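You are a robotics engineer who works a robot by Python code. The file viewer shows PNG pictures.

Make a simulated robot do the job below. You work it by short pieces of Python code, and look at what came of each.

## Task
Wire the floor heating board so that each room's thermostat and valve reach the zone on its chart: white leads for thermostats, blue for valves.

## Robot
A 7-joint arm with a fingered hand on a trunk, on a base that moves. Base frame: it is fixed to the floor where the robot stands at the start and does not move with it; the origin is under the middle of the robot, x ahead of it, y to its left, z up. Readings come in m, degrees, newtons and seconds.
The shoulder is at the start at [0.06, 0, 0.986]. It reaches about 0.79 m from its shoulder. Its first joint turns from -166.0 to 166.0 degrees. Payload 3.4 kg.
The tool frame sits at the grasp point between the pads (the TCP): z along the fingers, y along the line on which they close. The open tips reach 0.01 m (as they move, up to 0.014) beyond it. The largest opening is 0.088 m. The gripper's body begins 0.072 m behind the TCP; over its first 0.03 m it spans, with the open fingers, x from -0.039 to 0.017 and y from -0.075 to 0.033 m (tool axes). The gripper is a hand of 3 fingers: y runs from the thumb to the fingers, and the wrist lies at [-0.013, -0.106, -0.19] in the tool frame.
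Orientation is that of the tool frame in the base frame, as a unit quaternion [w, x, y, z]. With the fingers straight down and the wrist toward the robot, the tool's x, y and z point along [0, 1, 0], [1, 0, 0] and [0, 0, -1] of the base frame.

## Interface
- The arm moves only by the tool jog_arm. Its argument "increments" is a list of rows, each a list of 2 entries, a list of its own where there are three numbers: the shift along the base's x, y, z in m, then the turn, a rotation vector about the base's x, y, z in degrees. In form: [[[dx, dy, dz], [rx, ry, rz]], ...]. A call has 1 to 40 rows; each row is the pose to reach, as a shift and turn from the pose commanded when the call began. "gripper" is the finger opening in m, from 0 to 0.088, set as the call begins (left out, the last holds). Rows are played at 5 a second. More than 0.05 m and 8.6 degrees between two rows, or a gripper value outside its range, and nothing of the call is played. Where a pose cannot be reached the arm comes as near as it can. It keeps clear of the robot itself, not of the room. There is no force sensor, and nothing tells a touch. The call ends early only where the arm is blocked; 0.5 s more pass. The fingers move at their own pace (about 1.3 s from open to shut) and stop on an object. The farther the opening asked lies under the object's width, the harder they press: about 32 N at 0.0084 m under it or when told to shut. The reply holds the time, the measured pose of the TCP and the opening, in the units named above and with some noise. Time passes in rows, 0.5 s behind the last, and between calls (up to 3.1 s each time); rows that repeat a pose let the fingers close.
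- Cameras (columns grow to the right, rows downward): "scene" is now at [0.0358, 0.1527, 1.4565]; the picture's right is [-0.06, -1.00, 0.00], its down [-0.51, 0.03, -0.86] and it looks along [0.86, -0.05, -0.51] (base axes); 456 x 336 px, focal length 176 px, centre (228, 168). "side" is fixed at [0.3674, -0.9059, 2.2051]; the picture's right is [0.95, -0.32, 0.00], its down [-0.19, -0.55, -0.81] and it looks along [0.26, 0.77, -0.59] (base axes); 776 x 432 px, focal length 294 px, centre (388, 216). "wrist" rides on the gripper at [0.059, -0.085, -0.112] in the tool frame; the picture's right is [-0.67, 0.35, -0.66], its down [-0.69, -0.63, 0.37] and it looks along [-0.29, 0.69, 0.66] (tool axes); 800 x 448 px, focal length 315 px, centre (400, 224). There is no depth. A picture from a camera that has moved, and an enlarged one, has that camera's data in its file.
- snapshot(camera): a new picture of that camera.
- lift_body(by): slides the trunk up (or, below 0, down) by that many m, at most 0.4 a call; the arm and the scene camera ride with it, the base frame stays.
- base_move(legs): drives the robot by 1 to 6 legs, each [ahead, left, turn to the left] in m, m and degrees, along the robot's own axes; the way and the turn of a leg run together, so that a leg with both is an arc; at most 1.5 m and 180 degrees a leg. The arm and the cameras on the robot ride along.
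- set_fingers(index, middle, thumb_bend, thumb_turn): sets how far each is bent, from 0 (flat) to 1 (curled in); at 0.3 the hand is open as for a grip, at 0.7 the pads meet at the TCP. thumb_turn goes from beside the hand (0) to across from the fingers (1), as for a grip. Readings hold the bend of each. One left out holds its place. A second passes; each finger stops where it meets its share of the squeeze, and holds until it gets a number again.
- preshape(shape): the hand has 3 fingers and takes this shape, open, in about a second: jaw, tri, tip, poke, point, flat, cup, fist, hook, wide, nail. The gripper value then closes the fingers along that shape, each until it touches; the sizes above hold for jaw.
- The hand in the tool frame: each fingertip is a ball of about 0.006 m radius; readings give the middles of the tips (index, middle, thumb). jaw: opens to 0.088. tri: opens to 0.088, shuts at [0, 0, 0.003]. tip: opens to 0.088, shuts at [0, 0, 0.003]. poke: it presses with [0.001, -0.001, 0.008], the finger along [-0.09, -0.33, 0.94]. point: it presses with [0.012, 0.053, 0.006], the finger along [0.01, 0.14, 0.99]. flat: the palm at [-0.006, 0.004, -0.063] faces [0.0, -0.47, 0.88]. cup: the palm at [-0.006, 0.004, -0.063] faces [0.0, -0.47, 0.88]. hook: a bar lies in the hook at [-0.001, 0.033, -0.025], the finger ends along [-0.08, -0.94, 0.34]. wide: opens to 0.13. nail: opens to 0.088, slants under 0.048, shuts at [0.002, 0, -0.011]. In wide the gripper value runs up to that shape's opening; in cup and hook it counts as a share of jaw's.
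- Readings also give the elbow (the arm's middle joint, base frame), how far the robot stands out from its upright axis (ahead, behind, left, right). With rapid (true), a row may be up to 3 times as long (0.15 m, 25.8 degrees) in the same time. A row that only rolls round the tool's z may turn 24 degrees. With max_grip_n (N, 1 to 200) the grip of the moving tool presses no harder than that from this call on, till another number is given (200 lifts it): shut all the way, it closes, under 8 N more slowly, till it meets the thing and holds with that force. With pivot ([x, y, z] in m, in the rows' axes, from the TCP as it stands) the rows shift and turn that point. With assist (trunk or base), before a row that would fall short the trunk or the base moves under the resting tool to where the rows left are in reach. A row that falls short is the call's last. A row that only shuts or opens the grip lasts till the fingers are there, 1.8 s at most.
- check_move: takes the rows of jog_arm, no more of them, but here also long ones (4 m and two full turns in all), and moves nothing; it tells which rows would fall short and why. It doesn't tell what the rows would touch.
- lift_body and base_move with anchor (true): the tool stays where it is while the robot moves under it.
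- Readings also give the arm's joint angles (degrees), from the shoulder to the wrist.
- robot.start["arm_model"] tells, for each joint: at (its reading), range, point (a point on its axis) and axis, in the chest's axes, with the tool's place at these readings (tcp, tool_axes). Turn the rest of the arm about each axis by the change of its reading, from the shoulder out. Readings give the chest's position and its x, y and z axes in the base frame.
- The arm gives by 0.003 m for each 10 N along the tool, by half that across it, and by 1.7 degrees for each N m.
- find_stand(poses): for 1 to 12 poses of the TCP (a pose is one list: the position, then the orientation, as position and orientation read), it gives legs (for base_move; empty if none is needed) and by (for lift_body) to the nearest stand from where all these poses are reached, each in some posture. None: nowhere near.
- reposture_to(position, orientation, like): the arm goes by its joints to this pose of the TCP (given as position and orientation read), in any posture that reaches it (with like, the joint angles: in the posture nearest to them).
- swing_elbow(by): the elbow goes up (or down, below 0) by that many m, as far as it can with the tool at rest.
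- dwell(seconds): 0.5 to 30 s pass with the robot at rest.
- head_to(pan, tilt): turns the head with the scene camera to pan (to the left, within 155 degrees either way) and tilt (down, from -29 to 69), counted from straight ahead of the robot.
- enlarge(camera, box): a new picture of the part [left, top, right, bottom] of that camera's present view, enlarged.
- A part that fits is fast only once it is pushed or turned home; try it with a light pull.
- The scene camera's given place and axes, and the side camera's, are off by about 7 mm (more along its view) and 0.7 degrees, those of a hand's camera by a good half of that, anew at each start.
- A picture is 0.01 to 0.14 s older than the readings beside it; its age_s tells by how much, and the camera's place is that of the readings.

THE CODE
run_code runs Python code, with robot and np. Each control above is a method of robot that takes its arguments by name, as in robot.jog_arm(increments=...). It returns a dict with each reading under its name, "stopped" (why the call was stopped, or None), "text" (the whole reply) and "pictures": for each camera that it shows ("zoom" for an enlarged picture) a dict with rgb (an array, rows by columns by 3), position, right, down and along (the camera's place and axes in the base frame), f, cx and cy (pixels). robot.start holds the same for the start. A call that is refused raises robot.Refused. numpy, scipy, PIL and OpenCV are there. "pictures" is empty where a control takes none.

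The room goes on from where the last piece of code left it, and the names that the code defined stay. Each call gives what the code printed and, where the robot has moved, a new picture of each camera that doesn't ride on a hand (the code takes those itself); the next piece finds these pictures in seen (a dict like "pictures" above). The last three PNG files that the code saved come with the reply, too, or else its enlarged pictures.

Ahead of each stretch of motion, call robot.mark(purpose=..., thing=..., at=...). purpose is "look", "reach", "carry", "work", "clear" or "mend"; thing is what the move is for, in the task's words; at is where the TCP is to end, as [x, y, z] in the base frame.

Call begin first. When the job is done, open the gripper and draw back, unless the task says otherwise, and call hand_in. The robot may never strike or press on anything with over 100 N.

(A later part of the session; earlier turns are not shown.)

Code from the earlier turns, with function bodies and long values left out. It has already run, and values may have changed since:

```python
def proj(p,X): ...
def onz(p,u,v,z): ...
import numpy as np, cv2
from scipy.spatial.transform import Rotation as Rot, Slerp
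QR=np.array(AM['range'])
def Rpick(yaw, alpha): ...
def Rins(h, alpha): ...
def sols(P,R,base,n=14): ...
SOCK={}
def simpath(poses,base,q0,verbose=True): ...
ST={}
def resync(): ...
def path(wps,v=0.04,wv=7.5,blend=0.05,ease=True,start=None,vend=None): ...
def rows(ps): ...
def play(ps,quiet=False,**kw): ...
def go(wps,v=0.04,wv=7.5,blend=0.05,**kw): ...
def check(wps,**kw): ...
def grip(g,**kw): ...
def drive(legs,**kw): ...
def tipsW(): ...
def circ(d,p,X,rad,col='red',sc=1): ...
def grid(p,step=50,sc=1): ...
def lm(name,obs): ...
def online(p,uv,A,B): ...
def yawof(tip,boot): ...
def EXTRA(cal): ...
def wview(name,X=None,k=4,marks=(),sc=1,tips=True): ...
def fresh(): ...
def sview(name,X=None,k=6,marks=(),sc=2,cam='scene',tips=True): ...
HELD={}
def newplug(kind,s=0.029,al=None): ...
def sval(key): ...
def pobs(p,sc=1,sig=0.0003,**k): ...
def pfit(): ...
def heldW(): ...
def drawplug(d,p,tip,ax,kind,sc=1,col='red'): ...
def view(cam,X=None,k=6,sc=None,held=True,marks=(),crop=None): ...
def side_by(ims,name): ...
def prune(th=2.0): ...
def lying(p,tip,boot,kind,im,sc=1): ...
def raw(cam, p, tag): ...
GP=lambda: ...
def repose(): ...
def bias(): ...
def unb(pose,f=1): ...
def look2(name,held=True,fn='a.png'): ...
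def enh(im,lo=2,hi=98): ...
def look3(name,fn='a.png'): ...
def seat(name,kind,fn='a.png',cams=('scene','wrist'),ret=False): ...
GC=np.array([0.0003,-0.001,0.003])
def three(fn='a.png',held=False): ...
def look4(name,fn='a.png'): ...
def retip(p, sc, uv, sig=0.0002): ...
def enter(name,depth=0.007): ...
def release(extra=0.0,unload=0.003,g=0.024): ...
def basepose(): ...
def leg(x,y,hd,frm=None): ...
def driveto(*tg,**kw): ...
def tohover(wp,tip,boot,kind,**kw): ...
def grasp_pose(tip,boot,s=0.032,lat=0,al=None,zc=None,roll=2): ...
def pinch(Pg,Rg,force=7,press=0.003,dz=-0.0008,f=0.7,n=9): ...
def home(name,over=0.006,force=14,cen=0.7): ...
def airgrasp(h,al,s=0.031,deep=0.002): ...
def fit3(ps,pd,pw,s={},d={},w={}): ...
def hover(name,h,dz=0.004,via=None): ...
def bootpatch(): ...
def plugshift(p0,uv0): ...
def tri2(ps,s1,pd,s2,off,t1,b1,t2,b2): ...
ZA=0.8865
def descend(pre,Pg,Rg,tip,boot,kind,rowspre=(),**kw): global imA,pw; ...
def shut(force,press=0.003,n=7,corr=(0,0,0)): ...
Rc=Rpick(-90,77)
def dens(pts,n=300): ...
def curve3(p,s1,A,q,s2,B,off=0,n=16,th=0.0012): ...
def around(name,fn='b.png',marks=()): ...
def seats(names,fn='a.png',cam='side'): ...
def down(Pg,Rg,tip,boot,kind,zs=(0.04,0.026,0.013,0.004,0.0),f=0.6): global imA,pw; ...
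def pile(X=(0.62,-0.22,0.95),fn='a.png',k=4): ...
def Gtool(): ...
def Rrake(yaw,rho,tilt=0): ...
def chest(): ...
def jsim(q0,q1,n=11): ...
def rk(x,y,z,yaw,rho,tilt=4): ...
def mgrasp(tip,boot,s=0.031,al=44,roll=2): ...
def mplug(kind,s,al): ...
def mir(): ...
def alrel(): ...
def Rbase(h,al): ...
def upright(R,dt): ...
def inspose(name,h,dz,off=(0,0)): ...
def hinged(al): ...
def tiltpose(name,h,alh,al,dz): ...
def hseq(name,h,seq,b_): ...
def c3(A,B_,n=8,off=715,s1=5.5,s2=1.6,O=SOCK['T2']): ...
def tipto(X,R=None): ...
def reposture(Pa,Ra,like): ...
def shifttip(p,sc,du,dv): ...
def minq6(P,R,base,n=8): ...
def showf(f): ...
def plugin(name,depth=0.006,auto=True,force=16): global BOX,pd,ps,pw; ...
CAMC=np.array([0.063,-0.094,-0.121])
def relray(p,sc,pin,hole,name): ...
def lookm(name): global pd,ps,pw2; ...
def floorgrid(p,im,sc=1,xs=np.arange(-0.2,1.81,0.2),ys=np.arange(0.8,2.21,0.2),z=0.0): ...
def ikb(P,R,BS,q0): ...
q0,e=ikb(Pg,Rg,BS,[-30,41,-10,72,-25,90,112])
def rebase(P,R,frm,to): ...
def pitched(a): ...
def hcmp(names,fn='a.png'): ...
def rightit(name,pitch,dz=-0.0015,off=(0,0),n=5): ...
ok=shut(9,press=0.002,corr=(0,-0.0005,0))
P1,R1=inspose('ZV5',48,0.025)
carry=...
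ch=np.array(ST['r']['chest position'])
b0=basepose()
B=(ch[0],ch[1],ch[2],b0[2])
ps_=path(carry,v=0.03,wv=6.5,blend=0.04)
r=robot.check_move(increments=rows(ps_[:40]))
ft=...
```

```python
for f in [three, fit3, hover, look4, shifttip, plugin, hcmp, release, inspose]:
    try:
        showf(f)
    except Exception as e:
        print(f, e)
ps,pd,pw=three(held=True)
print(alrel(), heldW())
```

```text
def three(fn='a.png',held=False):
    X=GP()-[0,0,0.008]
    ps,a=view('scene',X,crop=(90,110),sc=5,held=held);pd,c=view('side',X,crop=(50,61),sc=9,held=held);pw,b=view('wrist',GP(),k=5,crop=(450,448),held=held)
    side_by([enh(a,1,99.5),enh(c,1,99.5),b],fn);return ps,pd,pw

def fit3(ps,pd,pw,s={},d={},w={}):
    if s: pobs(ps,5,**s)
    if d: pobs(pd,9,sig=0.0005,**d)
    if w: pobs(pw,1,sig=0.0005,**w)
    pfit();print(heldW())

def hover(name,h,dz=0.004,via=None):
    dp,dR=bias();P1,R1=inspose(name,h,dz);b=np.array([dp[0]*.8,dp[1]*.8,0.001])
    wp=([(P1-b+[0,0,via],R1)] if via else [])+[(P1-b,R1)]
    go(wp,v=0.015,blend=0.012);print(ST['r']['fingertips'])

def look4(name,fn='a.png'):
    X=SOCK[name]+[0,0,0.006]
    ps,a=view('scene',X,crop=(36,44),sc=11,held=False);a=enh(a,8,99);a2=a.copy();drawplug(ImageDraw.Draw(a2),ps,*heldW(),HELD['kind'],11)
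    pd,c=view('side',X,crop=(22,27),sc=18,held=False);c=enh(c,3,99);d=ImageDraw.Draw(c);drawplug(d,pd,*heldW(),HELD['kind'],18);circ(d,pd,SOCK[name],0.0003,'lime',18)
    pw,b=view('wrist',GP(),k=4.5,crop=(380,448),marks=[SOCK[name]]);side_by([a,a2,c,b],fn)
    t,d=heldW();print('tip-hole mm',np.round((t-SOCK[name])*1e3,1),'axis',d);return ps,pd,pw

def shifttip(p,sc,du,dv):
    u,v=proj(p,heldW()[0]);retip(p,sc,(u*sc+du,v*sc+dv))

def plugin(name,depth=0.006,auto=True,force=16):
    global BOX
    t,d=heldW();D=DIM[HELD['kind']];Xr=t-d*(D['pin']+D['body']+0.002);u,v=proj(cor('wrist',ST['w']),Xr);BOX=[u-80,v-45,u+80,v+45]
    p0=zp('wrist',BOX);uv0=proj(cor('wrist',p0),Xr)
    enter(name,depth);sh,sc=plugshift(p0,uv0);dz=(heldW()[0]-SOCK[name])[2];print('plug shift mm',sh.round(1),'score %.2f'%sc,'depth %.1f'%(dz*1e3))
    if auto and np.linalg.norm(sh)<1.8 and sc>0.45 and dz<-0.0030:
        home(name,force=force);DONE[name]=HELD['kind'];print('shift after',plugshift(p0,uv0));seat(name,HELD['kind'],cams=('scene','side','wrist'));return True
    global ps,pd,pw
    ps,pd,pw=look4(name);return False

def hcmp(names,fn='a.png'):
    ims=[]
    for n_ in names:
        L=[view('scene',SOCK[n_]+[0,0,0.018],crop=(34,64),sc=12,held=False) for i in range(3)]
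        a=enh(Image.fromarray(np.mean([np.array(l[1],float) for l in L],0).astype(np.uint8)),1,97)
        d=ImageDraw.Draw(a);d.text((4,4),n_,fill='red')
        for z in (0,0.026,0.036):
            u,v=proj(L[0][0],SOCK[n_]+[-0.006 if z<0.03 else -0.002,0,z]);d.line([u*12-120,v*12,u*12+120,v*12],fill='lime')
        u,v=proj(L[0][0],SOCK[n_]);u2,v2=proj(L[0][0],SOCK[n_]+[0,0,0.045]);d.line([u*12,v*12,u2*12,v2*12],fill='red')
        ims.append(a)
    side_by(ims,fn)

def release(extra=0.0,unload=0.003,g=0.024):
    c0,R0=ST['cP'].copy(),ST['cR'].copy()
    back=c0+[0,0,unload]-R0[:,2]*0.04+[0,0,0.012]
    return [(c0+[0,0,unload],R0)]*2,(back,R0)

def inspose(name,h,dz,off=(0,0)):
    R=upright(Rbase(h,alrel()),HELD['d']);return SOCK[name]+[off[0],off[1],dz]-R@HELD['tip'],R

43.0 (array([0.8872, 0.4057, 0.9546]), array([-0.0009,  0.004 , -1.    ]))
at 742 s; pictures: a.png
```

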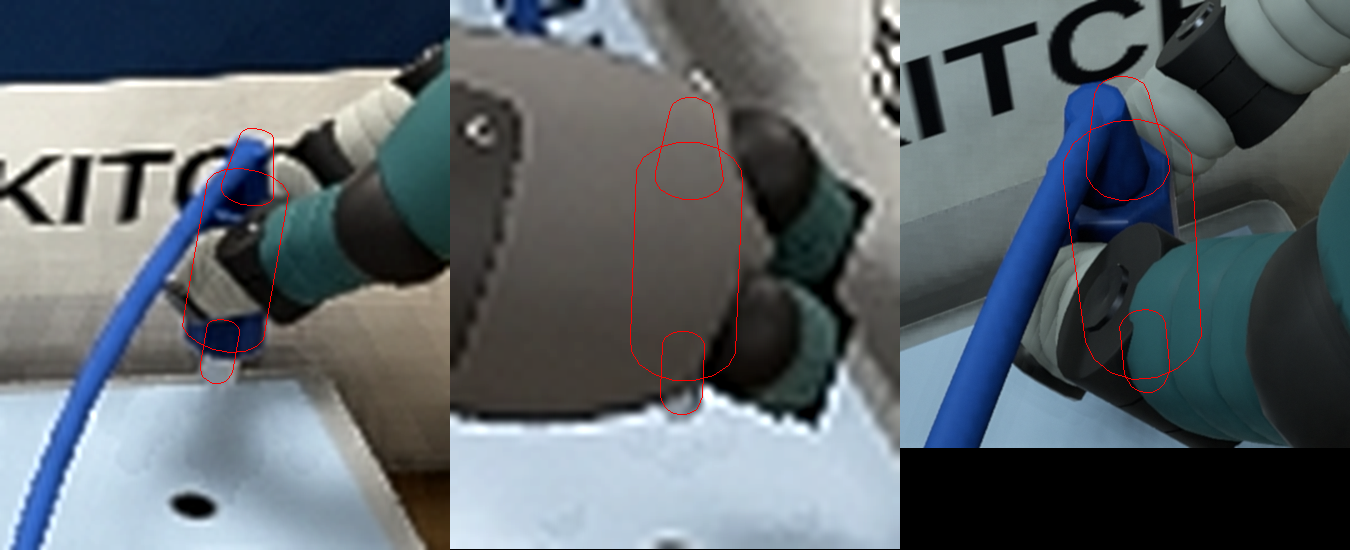

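```python
ps,pd,pw=three()
fit3(ps,pd,pw,dict(tip=(221,377),boot=(251,146)),dict(tip=(232,408)),dict(boot=(196,100),rear=(215,178)))
print(alrel())
ps,pd,pw=three(held=True)
P1,R1=inspose('ZV5',48,0.004);print(P1,ST['cP']); print(check([(P1,R1)]))
```

```text
tip(tool) mm [-20.6   0.1  20.8] sd [0.3 0.4 0.4] side 4.0 pitch 1.1 deg s 26.9 res [-0.4  0.3 -1.2 -2.2  0.3  0.6  2.1  2.2  0.9  0.3 -0.1  0.5 -0.   0.9  0.1]
(array([0.8872, 0.4048, 0.9552]), array([ 0.0381, -0.0567, -0.9977]))
41.909126703084624
[0.8871 0.4032 0.9636] [0.8859 0.4041 0.9853]
every row is in reach
fingertips at the last pose, as now bent (base frame): [[0.895, 0.399, 0.961], [0.86, 0.373, 0.99], [0.878, 0.411, 0.962]]
{'stopped': None, 'text': 'every row is in reach\nfingertips at the last pose, as now bent (base frame): [[0.895, 0.399, 0.961], [0.86, 0.373, 0.99], [0.878, 0.411, 0.962]]', 'every row is in reach': '', 'fingertips at the last pose, as now bent (base frame)': [[0.895, 0.399, 0.961], [0.86, 0.373, 0.99], [0.878, 0.411, 0.962]], 'pictures': {}}
at 742 s; pictures: scene, side, a.png
```

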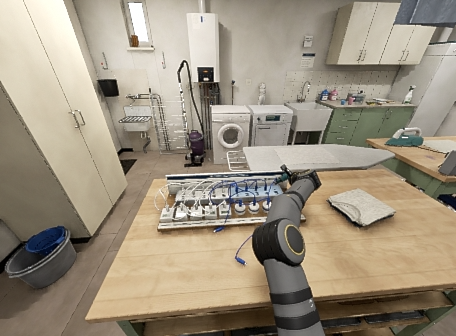

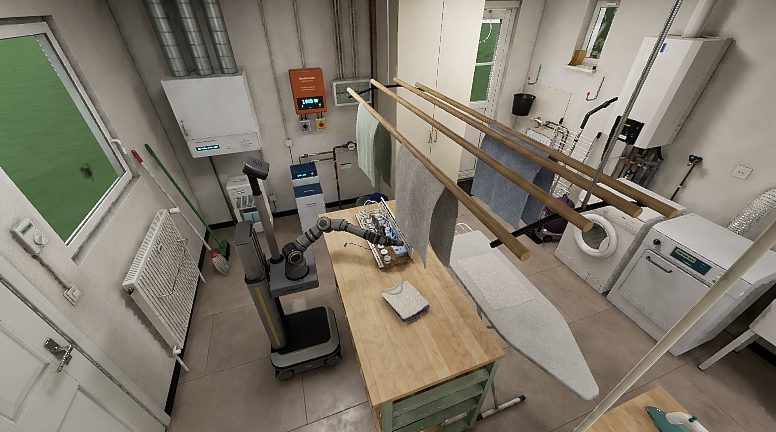

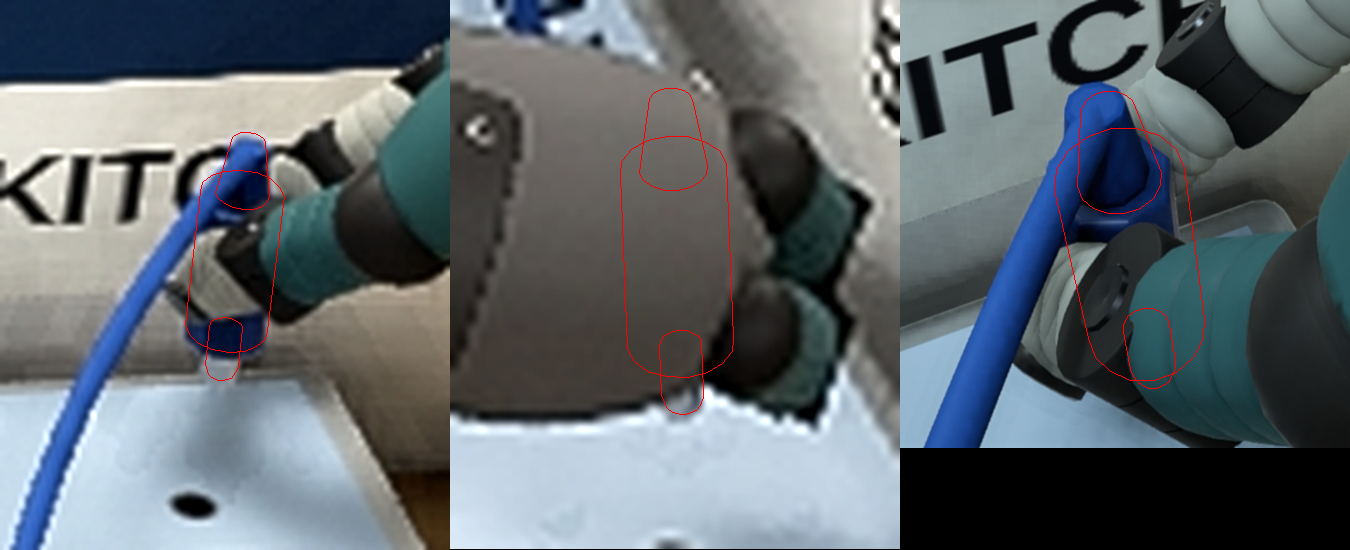

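```python
robot.mark(purpose="carry", thing="blue lead's plug to zone 5 valve socket", at=[float(x) for x in P1])
hover('ZV5',48)
ps,pd,pw=look4('ZV5')
```

```text
t 743.4 P [0.8866 0.4026 0.9621] gap 0.0051 q [164 -59 115  68 102  51  -5] | off mm [-0.  -0.7 -0.6] deg [0.  0.2 0.2]
[[0.0008, 0.0089, 0.0037], [-0.0075, -0.002, -0.047], [-0.0009, -0.0122, 0.0035]]
tip-hole mm [-0.5 -0.5  2.4] axis [-0.0032  0.0002 -1.    ]
at 743 s; pictures: scene, side, a.png
```

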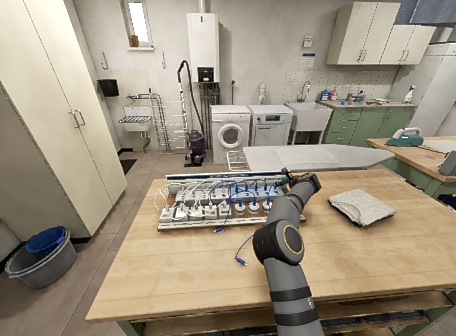

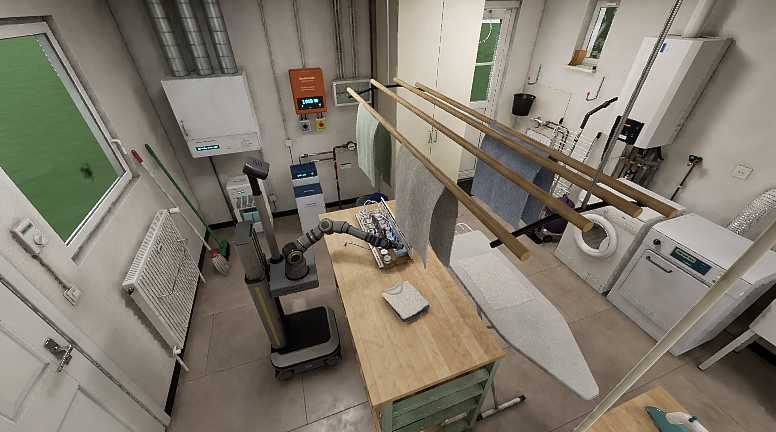

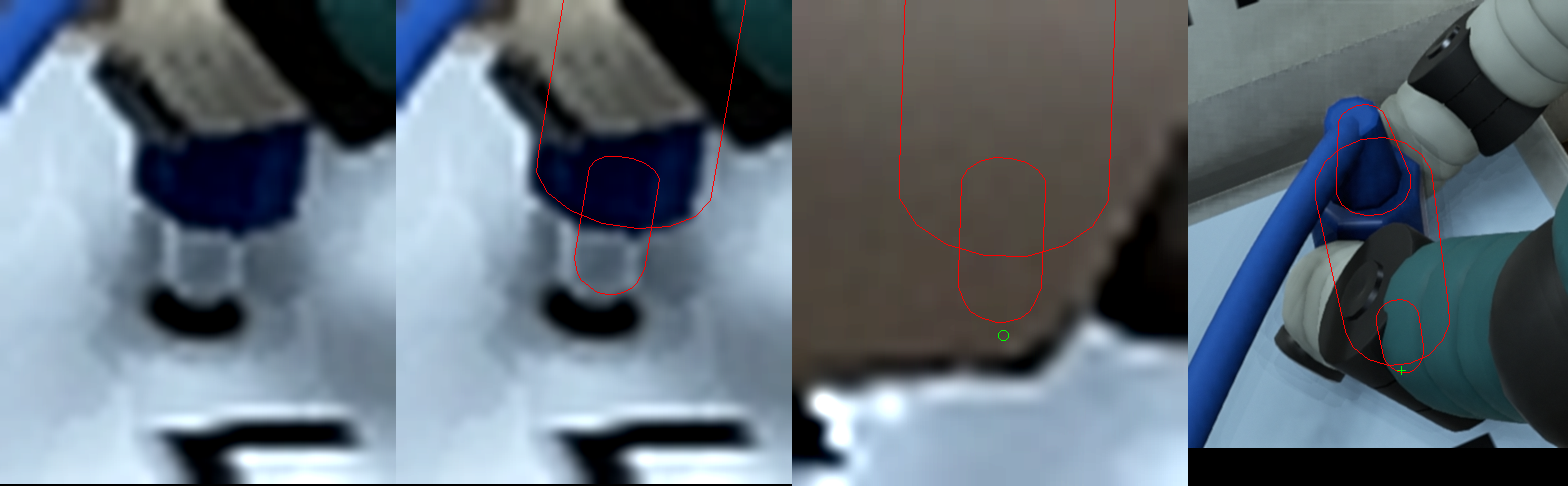

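```python
print(np.array(proj(ps,SOCK['ZV5']))*11, np.array(proj(ps,heldW()[0]))*11)
shifttip(ps,11,-10,7)
t,d=heldW();print((t-SOCK['ZV5'])*1e3,d)
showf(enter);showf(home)
```

```text
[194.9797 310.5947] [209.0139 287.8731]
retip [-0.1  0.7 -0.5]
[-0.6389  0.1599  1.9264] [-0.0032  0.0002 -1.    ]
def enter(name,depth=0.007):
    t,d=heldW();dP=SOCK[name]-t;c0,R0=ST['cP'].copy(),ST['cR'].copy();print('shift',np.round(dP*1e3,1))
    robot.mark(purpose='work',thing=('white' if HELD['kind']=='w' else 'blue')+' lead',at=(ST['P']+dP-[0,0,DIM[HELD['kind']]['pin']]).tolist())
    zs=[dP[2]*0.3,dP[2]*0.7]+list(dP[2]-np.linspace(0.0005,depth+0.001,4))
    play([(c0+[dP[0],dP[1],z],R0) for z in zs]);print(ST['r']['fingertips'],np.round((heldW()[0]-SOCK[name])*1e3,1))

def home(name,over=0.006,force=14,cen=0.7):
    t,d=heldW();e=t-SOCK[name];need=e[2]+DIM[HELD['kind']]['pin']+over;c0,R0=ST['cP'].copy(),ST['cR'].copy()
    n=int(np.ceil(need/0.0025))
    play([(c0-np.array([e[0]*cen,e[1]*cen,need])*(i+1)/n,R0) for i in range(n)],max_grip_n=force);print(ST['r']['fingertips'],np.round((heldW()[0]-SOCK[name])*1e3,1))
at 743 s; pictures: none, as the robot has not moved
```

```python
ok=plugin('ZV5',depth=0.005,force=15);print(ok)
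if ok: hcmp(['ZV4','ZV5'],'b.png')
```

```text
shift [ 0.6 -0.2 -1.9]
t 745.2 P [0.8852 0.4028 0.9567] gap 0.0056 q [164 -59 116  69 103  51  -6] | off mm [-2.1 -0.3  2. ] deg [-0.  -0.2  0.3]
[[0.0011, 0.0075, 0.0047], [-0.0066, -0.0011, -0.0477], [-0.0009, -0.0122, 0.0035]] [-1.9  0.3 -3.4]
plug shift mm [-0.1  0.5] score 0.71 depth -3.4
t 746.9 P [0.8878 0.4021 0.9483] gap 0.0053 q [164 -60 116  69 105  50  -8] | off mm [-0.8 -0.9  6.2] deg [-0.  -0.4  0.2]
[[0.0012, 0.0066, 0.003], [-0.0075, -0.002, -0.0488], [0.0006, -0.0118, 0.0029]] [  0.8  -0.4 -11.8]
shift after (array([-1.0176, -0.7401]), 0.6529722213745117)
True
at 747 s; pictures: scene, side, a.png, b.png
```

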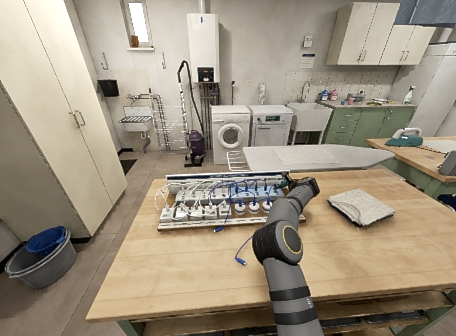

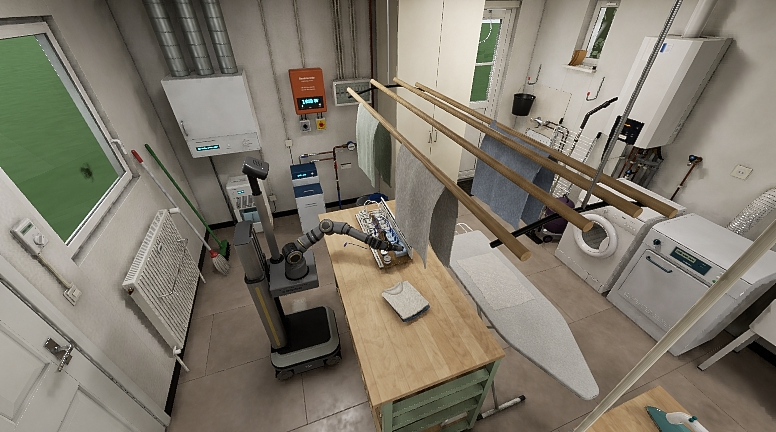

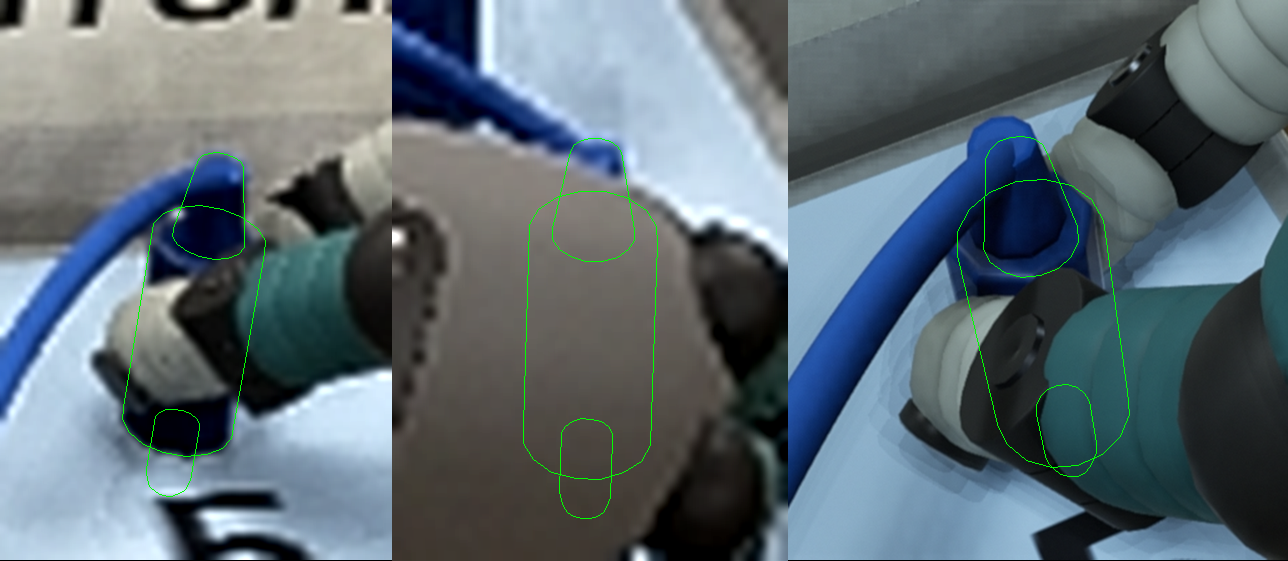

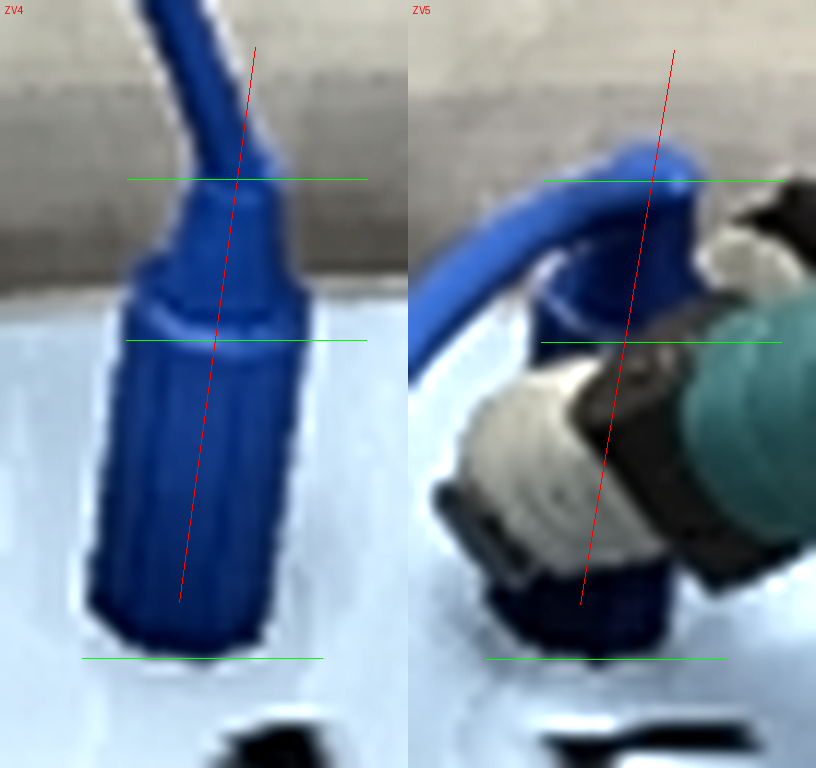

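```python
c0,R0=ST['cP'].copy(),ST['cR'].copy()
robot.mark(purpose="work", thing="blue lead's plug in zone 5 valve socket", at=[float(x) for x in ST['P']])
play([(c0+[-0.0003,0.0002,-0.001],R0),(c0+[-0.0005,0.0003,-0.002],R0)],max_grip_n=17)
print(ST['r']['fingertips'],np.round((heldW()[0]-SOCK['ZV5'])*1e3,1))
hcmp(['ZV4','ZV5'],'b.png')
pile(np.array([0.56,0.53,0.88]),'c.png',4)
```

```text
t 747.8 P [0.8847 0.4024 0.9465] gap 0.0040 q [164 -60 116  69 105  50  -8] | off mm [-3.4 -0.9  6.4] deg [ 0.1 -0.4 -0. ]
[[0.0019, 0.0074, 0.0043], [-0.0075, -0.002, -0.0488], [0.0006, -0.0118, 0.0029]] [ -2.2  -0.1 -13.6]
at 748 s; pictures: scene, side, b.png, c.png
```

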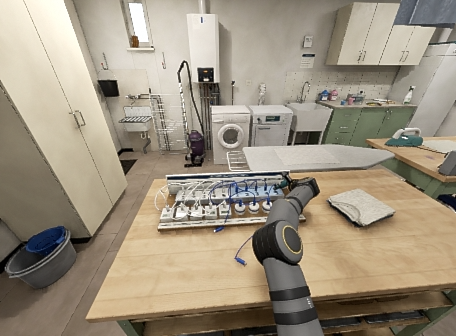

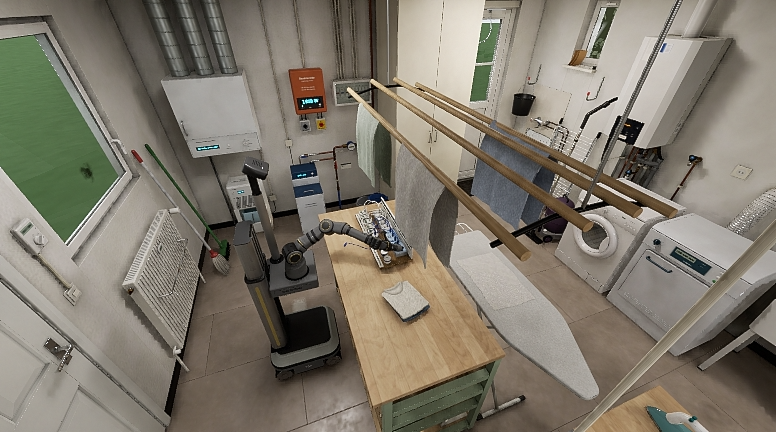

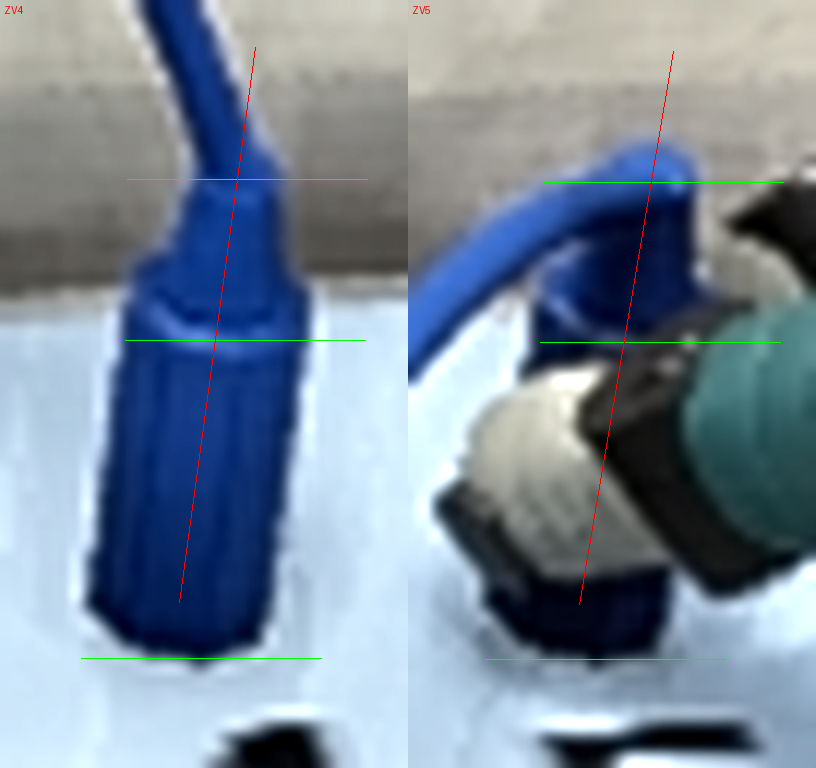

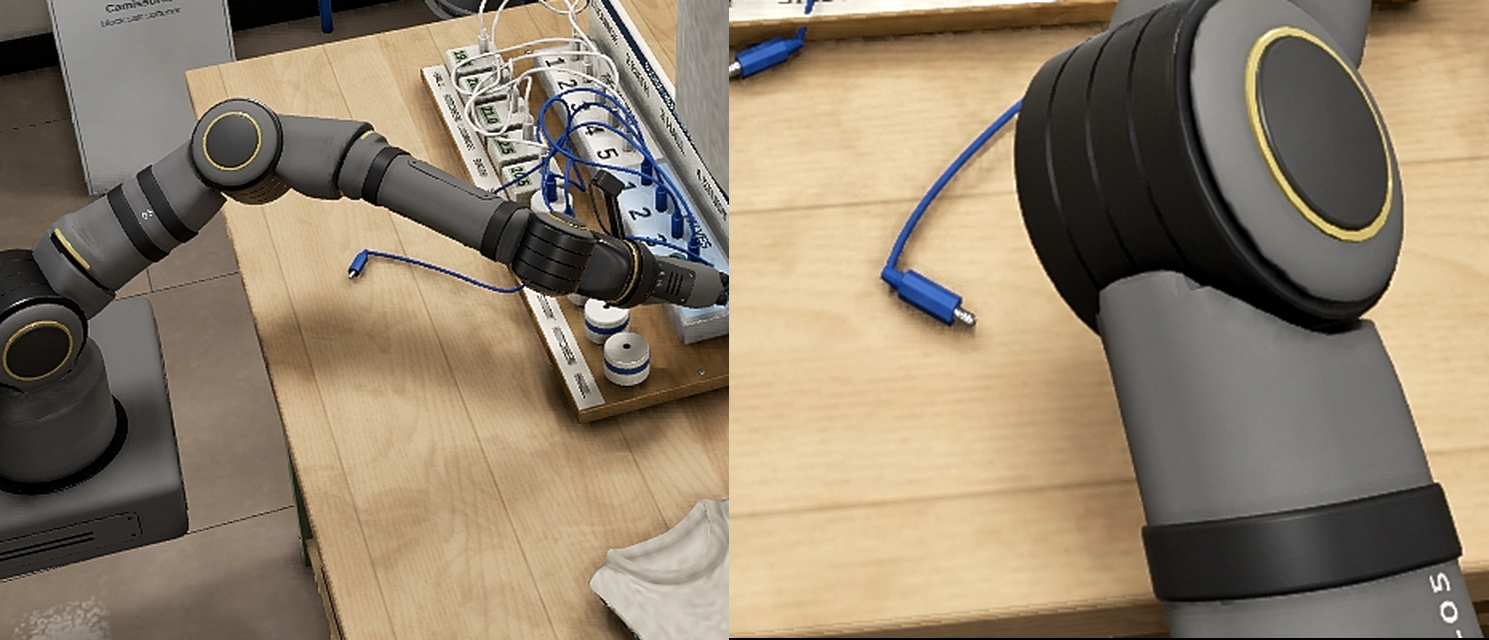

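```python
X=np.array([0.54,0.53,ZA])
print(ZA)
ps,a=view('scene',X,crop=(90,90),sc=7,held=False);pd,c=view('side',X,crop=(70,70),sc=9,held=False)
side_by([a,c],'a.png');print(a.size,c.size)
```

```text
0.8865
(630, 630) (630, 630)
at 748 s; pictures: a.png
```

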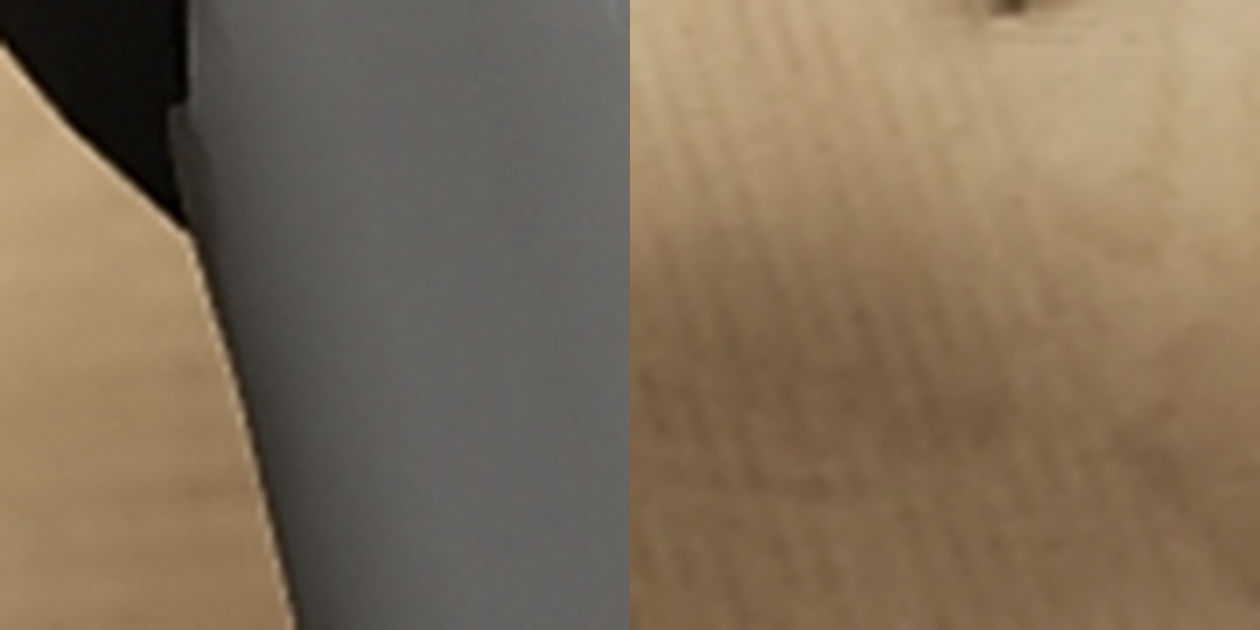

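```python
ps,pd=pile(np.array([0.56,0.53,0.88]),'c.png',4)
X=onz(pd,358/1.6,265/1.6,ZA);print(X, onz(ps,(930-729)/1.9,298/1.9,ZA))
ps,a=view('scene',X,crop=(90,90),sc=7,held=False);pd,c=view('side',X,crop=(70,70),sc=9,held=False)
side_by([a,c],'a.png')
```

```text
[0.5685 0.6086 0.8865] [0.5689 0.6083 0.8865]
at 748 s; pictures: c.png, a.png
```

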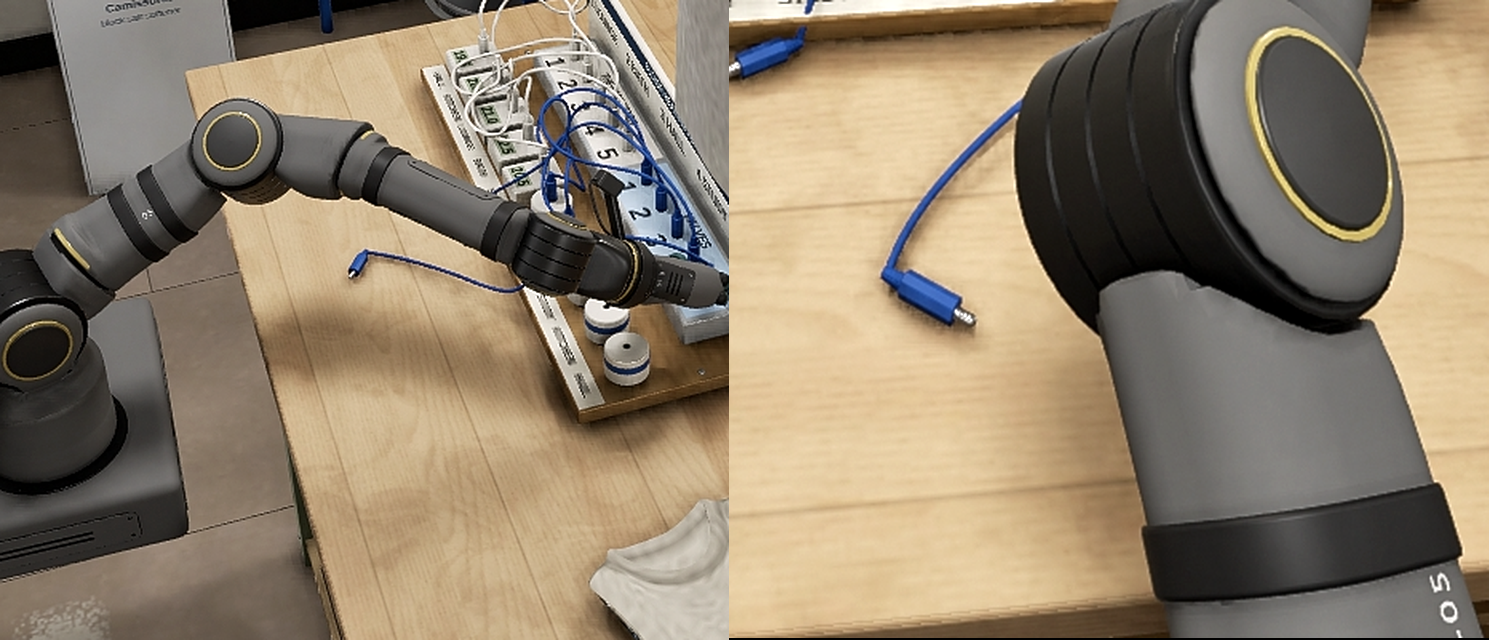

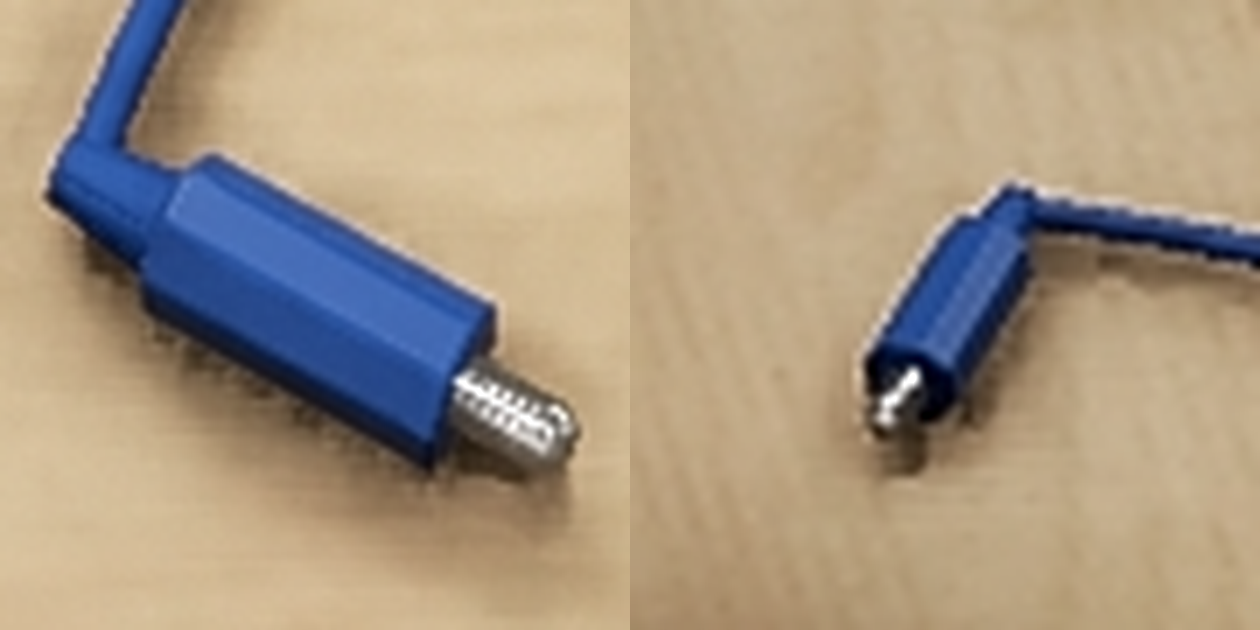

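```python
tip,boot=tri2(ps,7,pd,9,630,(568,443),(62,165),(884,422),(1020,198))
tip=onz(ps,568/7,443/7,ZA);boot=onz(ps,62/7,165/7,ZA);print(tip,boot,yawof(tip,boot),np.linalg.norm(tip-boot))
Pg,Rg=grasp_pose(tip,boot,s=0.028,al=43)
print(Pg,np.round(Rg,2),'wrist',Pg+Rg@[-0.013,-0.106,-0.19],'cam',Pg+Rg@CAMC)
B,C=chest();print(B,basepose());BS=[B[0],B[1],B[2],basepose()[2]]
q0=np.array(ST['r']['joints'] if 'joints' in ST['r'] else ST['q']);print(q0)
print(list(ST['r'].keys()))
Rc=ST['cR'];print('cur wrist',ST['cP']+Rc@[-0.013,-0.106,-0.19])
for s in sols(Pg,Rg,BS): print(s)
```

```text
[0.5568 0.5907 0.8876] [0.582  0.6275 0.8871] len 0.0446 yaw -124.3 err 0.4 0.0
[0.557  0.5904 0.8865] [0.5823 0.6275 0.8865] -124.28039881806635 0.044833332404999114
[0.5746 0.6146 0.8889] [[ 0.43  0.83 -0.36]
 [ 0.59 -0.56 -0.58]
 [-0.68  0.03 -0.73]] wrist [0.5504 0.7764 1.033 ] cam [0.5681 0.7746 0.9312]
[0.1786 0.5201 0.9864] (np.float64(0.17855753342533864), np.float64(0.5207933145772814), np.float64(-0.9182215341848244))
Traceback (most recent call last):
  File "code354", line 6, in <module>
    q0=np.array(ST['r']['joints'] if 'joints' in ST['r'] else ST['q']);print(q0)
                                                              ~~^^^^^
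KeyError: 'q'
at 748 s; pictures: none, as the robot has not moved
```

```python
print(list(ST.keys()),list(ST['r'].keys()))
k=[k for k in ST['r'] if 'joint' in k][0];q0=np.array(ST['r'][k],float);print(k,q0)
def qnow(): return np.array(ST['r'][k_j],float)
k_j=k
Rc=ST['cR'];print('cur wrist',ST['cP']+Rc@[-0.013,-0.106,-0.19]);print(np.round(Rc,2))
for s in sols(Pg,Rg,BS): print(s)
print(QR)
```

```text
['r', 'w', 'tag', 'sc', 'P', 'R', 'cR', 'cP'] ['stopped', 'text', 'time_s', 'position', 'orientation', 'finger_gap', 'shape', 'bend', 'fingertips', 'joint angles', 'elbow', "joints allow a turn about the tool's z of", 'trunk travel left (down, up)', 'robot x, y, heading', 'stands out', 'chest position', 'chest axes', 'head pan, tilt', 'pictures']
joint angles [164.4 -59.8 116.4  69.1 104.9  50.1  -7.8]
cur wrist [0.7152 0.357  1.0644]
[[ 0.49  0.74  0.46]
 [ 0.46 -0.67  0.58]
 [ 0.74 -0.07 -0.67]]
([-97, 63, -80, 104, 6, 68, 39], [0.25, 0.76, 1.1])
([-79, 34, -46, 104, -29, 74, 67], [0.3, 0.68, 1.19])
([9, 45, 63, 104, 105, -110, -86], [0.44, 0.52, 1.16])
([-19, 28, 26, 104, -57, 92, 86], [0.38, 0.58, 1.2])
([81, -83, 87, 104, 28, 73, 21], [0.24, 0.78, 1.02])
([-91, 45, -64, 104, -15, 69, 55], [0.27, 0.71, 1.16])
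([-42, 26, -2, 104, -48, 84, 80], [0.35, 0.61, 1.21])
([10, 46, 65, 104, 104, -111, -86], [0.44, 0.51, 1.16])
([-79, 34, -47, 104, 151, -73, -114], [0.3, 0.68, 1.19])
([83, -58, 103, 104, 1, 68, 43], [0.25, 0.75, 1.12])
([-92, 47, -66, 104, -12, 69, 53], [0.27, 0.72, 1.15])
[[-164.  164.]
 [ -84.  118.]
 [-147.  147.]
 [   2.  147.]
 [-164.  164.]
 [-115.  115.]
 [-172.  172.]]
at 748 s; pictures: none, as the robot has not moved
```

```python
pre,back=release(unload=0.005)
def Rh(h,al=43): return Rpick(h,al)
print('heading of Rpick(0):',np.round(Rpick(0,43),2), np.round(Rins(48,43),2))
W=[back,(np.array([0.82,0.36,1.045]),Rh(40,45)),(np.array([0.69,0.43,1.07]),Rh(-25)),(np.array([0.60,0.57,1.02]),Rh(-95)),(Pg+[0,0,0.055],Rg)]
q1,w=simpath([('w%d'%i,p,r) for i,(p,r) in enumerate(W)]+[('g',Pg,Rg)],BS,q0)
for p,r in W: print(np.round(p,2),'cam',np.round(p+r@CAMC,2))
Rv4=Rins(48,43);Pv4=SOCK['V4']+[0,0,0.025]-Rv4@(GC+np.array([-np.cos(np.radians(43)),0,np.sin(np.radians(43))])*0.027)
W2=[(Pg+[0,0,0.07],Rg),(np.array([0.61,0.54,1.04]),Rh(-80)),(np.array([0.69,0.43,1.06]),Rh(-10)),(Pv4+[0,0,0.04],Rv4),(Pv4,Rv4)]
q2,w=simpath([('w%d'%i,p,r) for i,(p,r) in enumerate(W2)],BS,q1)
print(len(pre+path(W,start=pre[-1])))
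r=robot.check_move(increments=rows((pre+path(W,start=pre[-1]))[:40]));print(r['text'])
```

```text
heading of Rpick(0): [[-0.73  0.    0.68]
 [ 0.    1.    0.  ]
 [-0.68  0.   -0.73]] [[ 0.46  0.74  0.49]
 [ 0.51 -0.67  0.54]
 [ 0.73 -0.   -0.68]]
  w0         [164 -60 107  70 107  58  -5] err 0.000 elbow [0.47 0.55 1.11]
  w1         [ 164  -65  104   29  127  115 -159] err 0.375 elbow [0.48 0.55 1.09]
  w2         [ 123  -44   70  106   94   85 -142] err 0.297 elbow [0.36 0.64 1.18]
  w3         [ 78 -77  63 115  41  59 -27] err 0.000 elbow [0.22 0.77 1.06]
  w4         [ 81 -73  84 102  19  75  22] err 0.000 elbow [0.24 0.77 1.07]
  g          [ 81 -70  95 104  15  69  32] err 0.000 elbow [0.24 0.77 1.07]
[0.87 0.38 0.98] cam [0.77 0.4  1.12]
[0.82 0.36 1.04] cam [0.78 0.2  1.09]
[0.69 0.43 1.07] cam [0.53 0.4  1.12]
[0.6  0.57 1.02] cam [0.52 0.71 1.07]
[0.57 0.61 0.94] cam [0.57 0.77 0.99]
  w0         [ 80 -61  90 100   6  75  30] err 0.000 elbow [0.24 0.75 1.11]
  w1         [ 49 -36  57 122 -10  37  -6] err 0.000 elbow [0.17 0.64 1.21]
  w2         [ -35    7  -66  100   63   68 -147] err 0.000 elbow [0.29 0.52 1.24]
  w3         [-32  24 -66  99  83  41 -18] err 0.000 elbow [0.36 0.55 1.22]
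  w4         [-29  27 -61 103  92  39 -28] err 0.000 elbow [0.37 0.55 1.21]
49
would fall short: row 7, 8, 9, 10, 11, 12, 13, 14, 15, 16, 17, 18, 19, 20, 21, 22, 23, 24, 25, 26, 27, 28, 29, 30, 31, 32 (row 7: joint 1 at its end (1 is at the shoulder); short by 0.004 m and 8.0 degrees; another posture of the arm reaches the last pose; with assist the robot looks for a place from which the rows are in reach)
fingertips at the last pose, as now bent (base frame): [[0.647, 0.508, 1.038], [0.625, 0.53, 1.083], [0.63, 0.499, 1.04]]
at 748 s; pictures: scene, side
```

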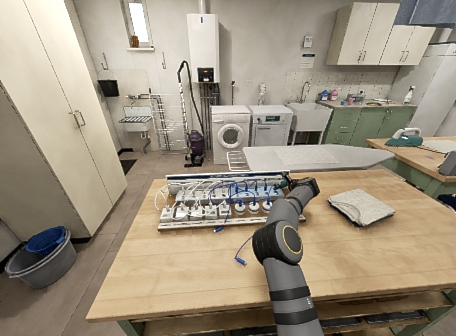

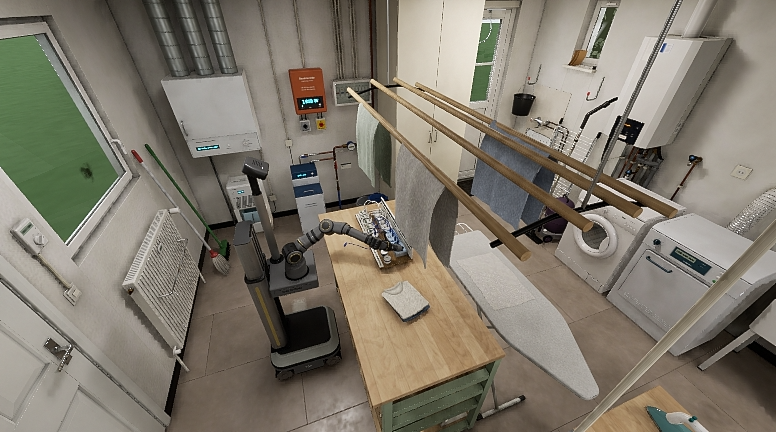

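```python
def Rmid(Ra,Rb,f): return Rot.from_rotvec(Rot.from_matrix(Rb@Ra.T).as_rotvec()*f).as_matrix()@Ra
Ra=back[1]
print(np.degrees(np.linalg.norm(Rot.from_matrix(Rg@Ra.T).as_rotvec())))
W=[back,(np.array([0.82,0.37,1.05]),Rmid(Ra,Rg,0.1)),(np.array([0.68,0.47,1.06]),Rmid(Ra,Rg,0.5)),(np.array([0.59,0.59,1.0]),Rmid(Ra,Rg,0.92)),(Pg+[0,0,0.055],Rg)]
q1,w=simpath([('w%d'%i,p,r) for i,(p,r) in enumerate(W)]+[('g',Pg,Rg)],BS,q0)
for p,r in W: print(np.round(p,2),'cam',np.round(p+r@CAMC,2))
W2=[(Pg+[0,0,0.07],Rg),(np.array([0.62,0.53,1.03]),Rmid(Rg,Rv4,0.35)),(np.array([0.72,0.43,1.05]),Rmid(Rg,Rv4,0.85)),(Pv4+[0,0,0.03],Rv4),(Pv4,Rv4)]
q2,w=simpath([('w%d'%i,p,r) for i,(p,r) in enumerate(W2)],BS,q1)
PP=pre+path(W,start=pre[-1]);print(len(PP))
r=robot.check_move(increments=rows(PP[:40]));print(r['text'])
```

```text
91.63180198848103
  w0         [164 -60 107  70 107  58  -5] err 0.000 elbow [0.47 0.55 1.11]
  w1         [158 -54  94  72  95  67  -2] err 0.000 elbow [0.45 0.56 1.14]
  w2         [112 -58  65  97  58  69  -3] err 0.000 elbow [0.35 0.7  1.14]
  w3         [ 85 -72  73 100  24  76  13] err 0.000 elbow [0.26 0.76 1.08]
  w4         [ 81 -71  85 102  17  75  23] err 0.000 elbow [0.24 0.77 1.07]
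  g          [ 82 -69  95 104  14  69  32] err 0.000 elbow [0.24 0.77 1.08]
[0.87 0.38 0.98] cam [0.77 0.4  1.12]
[0.82 0.37 1.05] cam [0.74 0.41 1.19]
[0.68 0.47 1.06] cam [0.64 0.57 1.18]
[0.59 0.59 1.  ] cam [0.58 0.74 1.06]
[0.57 0.61 0.94] cam [0.57 0.77 0.99]
  w0         [ 80 -61  90 100   5  75  30] err 0.000 elbow [0.24 0.75 1.11]
  w1         [ 77 -40  70 108   9  57  28] err 0.000 elbow [0.24 0.68 1.19]
  w2         [ 80  -2  62 106  24  28  18] err 0.000 elbow [0.27 0.52 1.25]
  w3         [ 72  23  60 100   9  15  26] err 0.000 elbow [0.3  0.42 1.22]
  w4         [ 71  26  60 103   8  10  25] err 0.000 elbow [0.31 0.41 1.21]
18
every row is in reach
fingertips at the last pose, as now bent (base frame): [[0.579, 0.608, 0.94], [0.587, 0.639, 0.984], [0.563, 0.619, 0.941]]
at 748 s; pictures: scene, side
```

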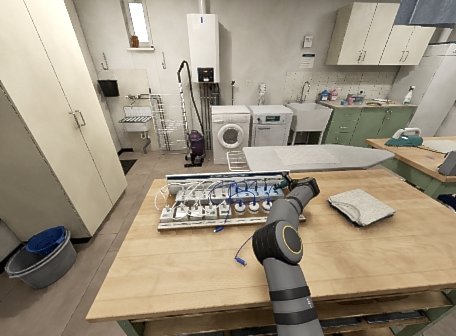

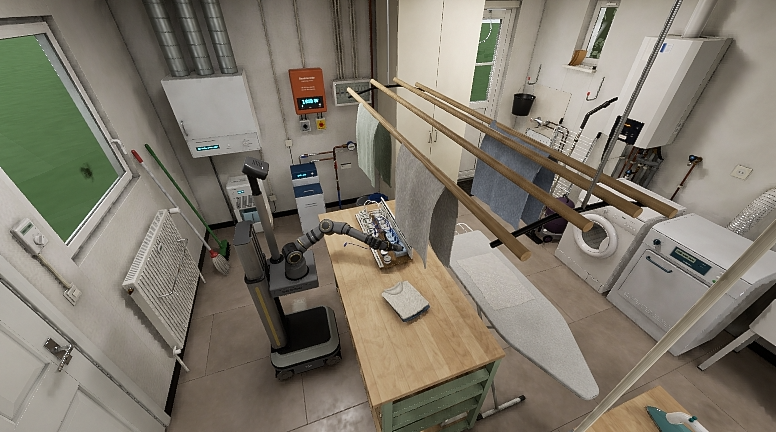

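```python
HELD.clear()
robot.mark(purpose="clear", thing="blue lead's plug in zone 5 valve socket", at=[float(x) for x in W[1][0]])
play(pre+path(W[:2],start=pre[-1]),gripper=0.022,max_grip_n=9)
robot.mark(purpose="reach", thing="blue lead's free plug", at=[float(x) for x in Pg])
pw=tohover(W[2:],tip,boot,'b')
hcmp(['ZV3','ZV4','ZV5'],'b.png')
ps,a=view('scene',(tip+boot)/2,crop=(90,90),sc=7,held=False);lying(ps,tip,boot,'b',a,7);pd,c=view('side',(tip+boot)/2,crop=(70,70),sc=9,held=False);lying(pd,tip,boot,'b',c,9)
side_by([a,c],'c.png')
```

```text
t 749.7 P [0.819  0.369  1.0513] gap 0.0239 q [159 -49 101  72  89  64  -2] | off mm [-1.  -1.   1.3] deg [0.3 0.1 0.2]
t 753.0 P [0.5722 0.6136 0.9438] gap 0.0239 q [ 80 -69  86 102  15  74  24] | off mm [-2.4 -0.9 -0.1] deg [ 0.3 -0.1  0.1]
[[0.0003, 0.0168, 0.0039], [-0.0082, -0.0029, -0.0393], [-0.0002, -0.0183, 0.0022]]
at 753 s; pictures: scene, side, a.png, b.png, c.png
```

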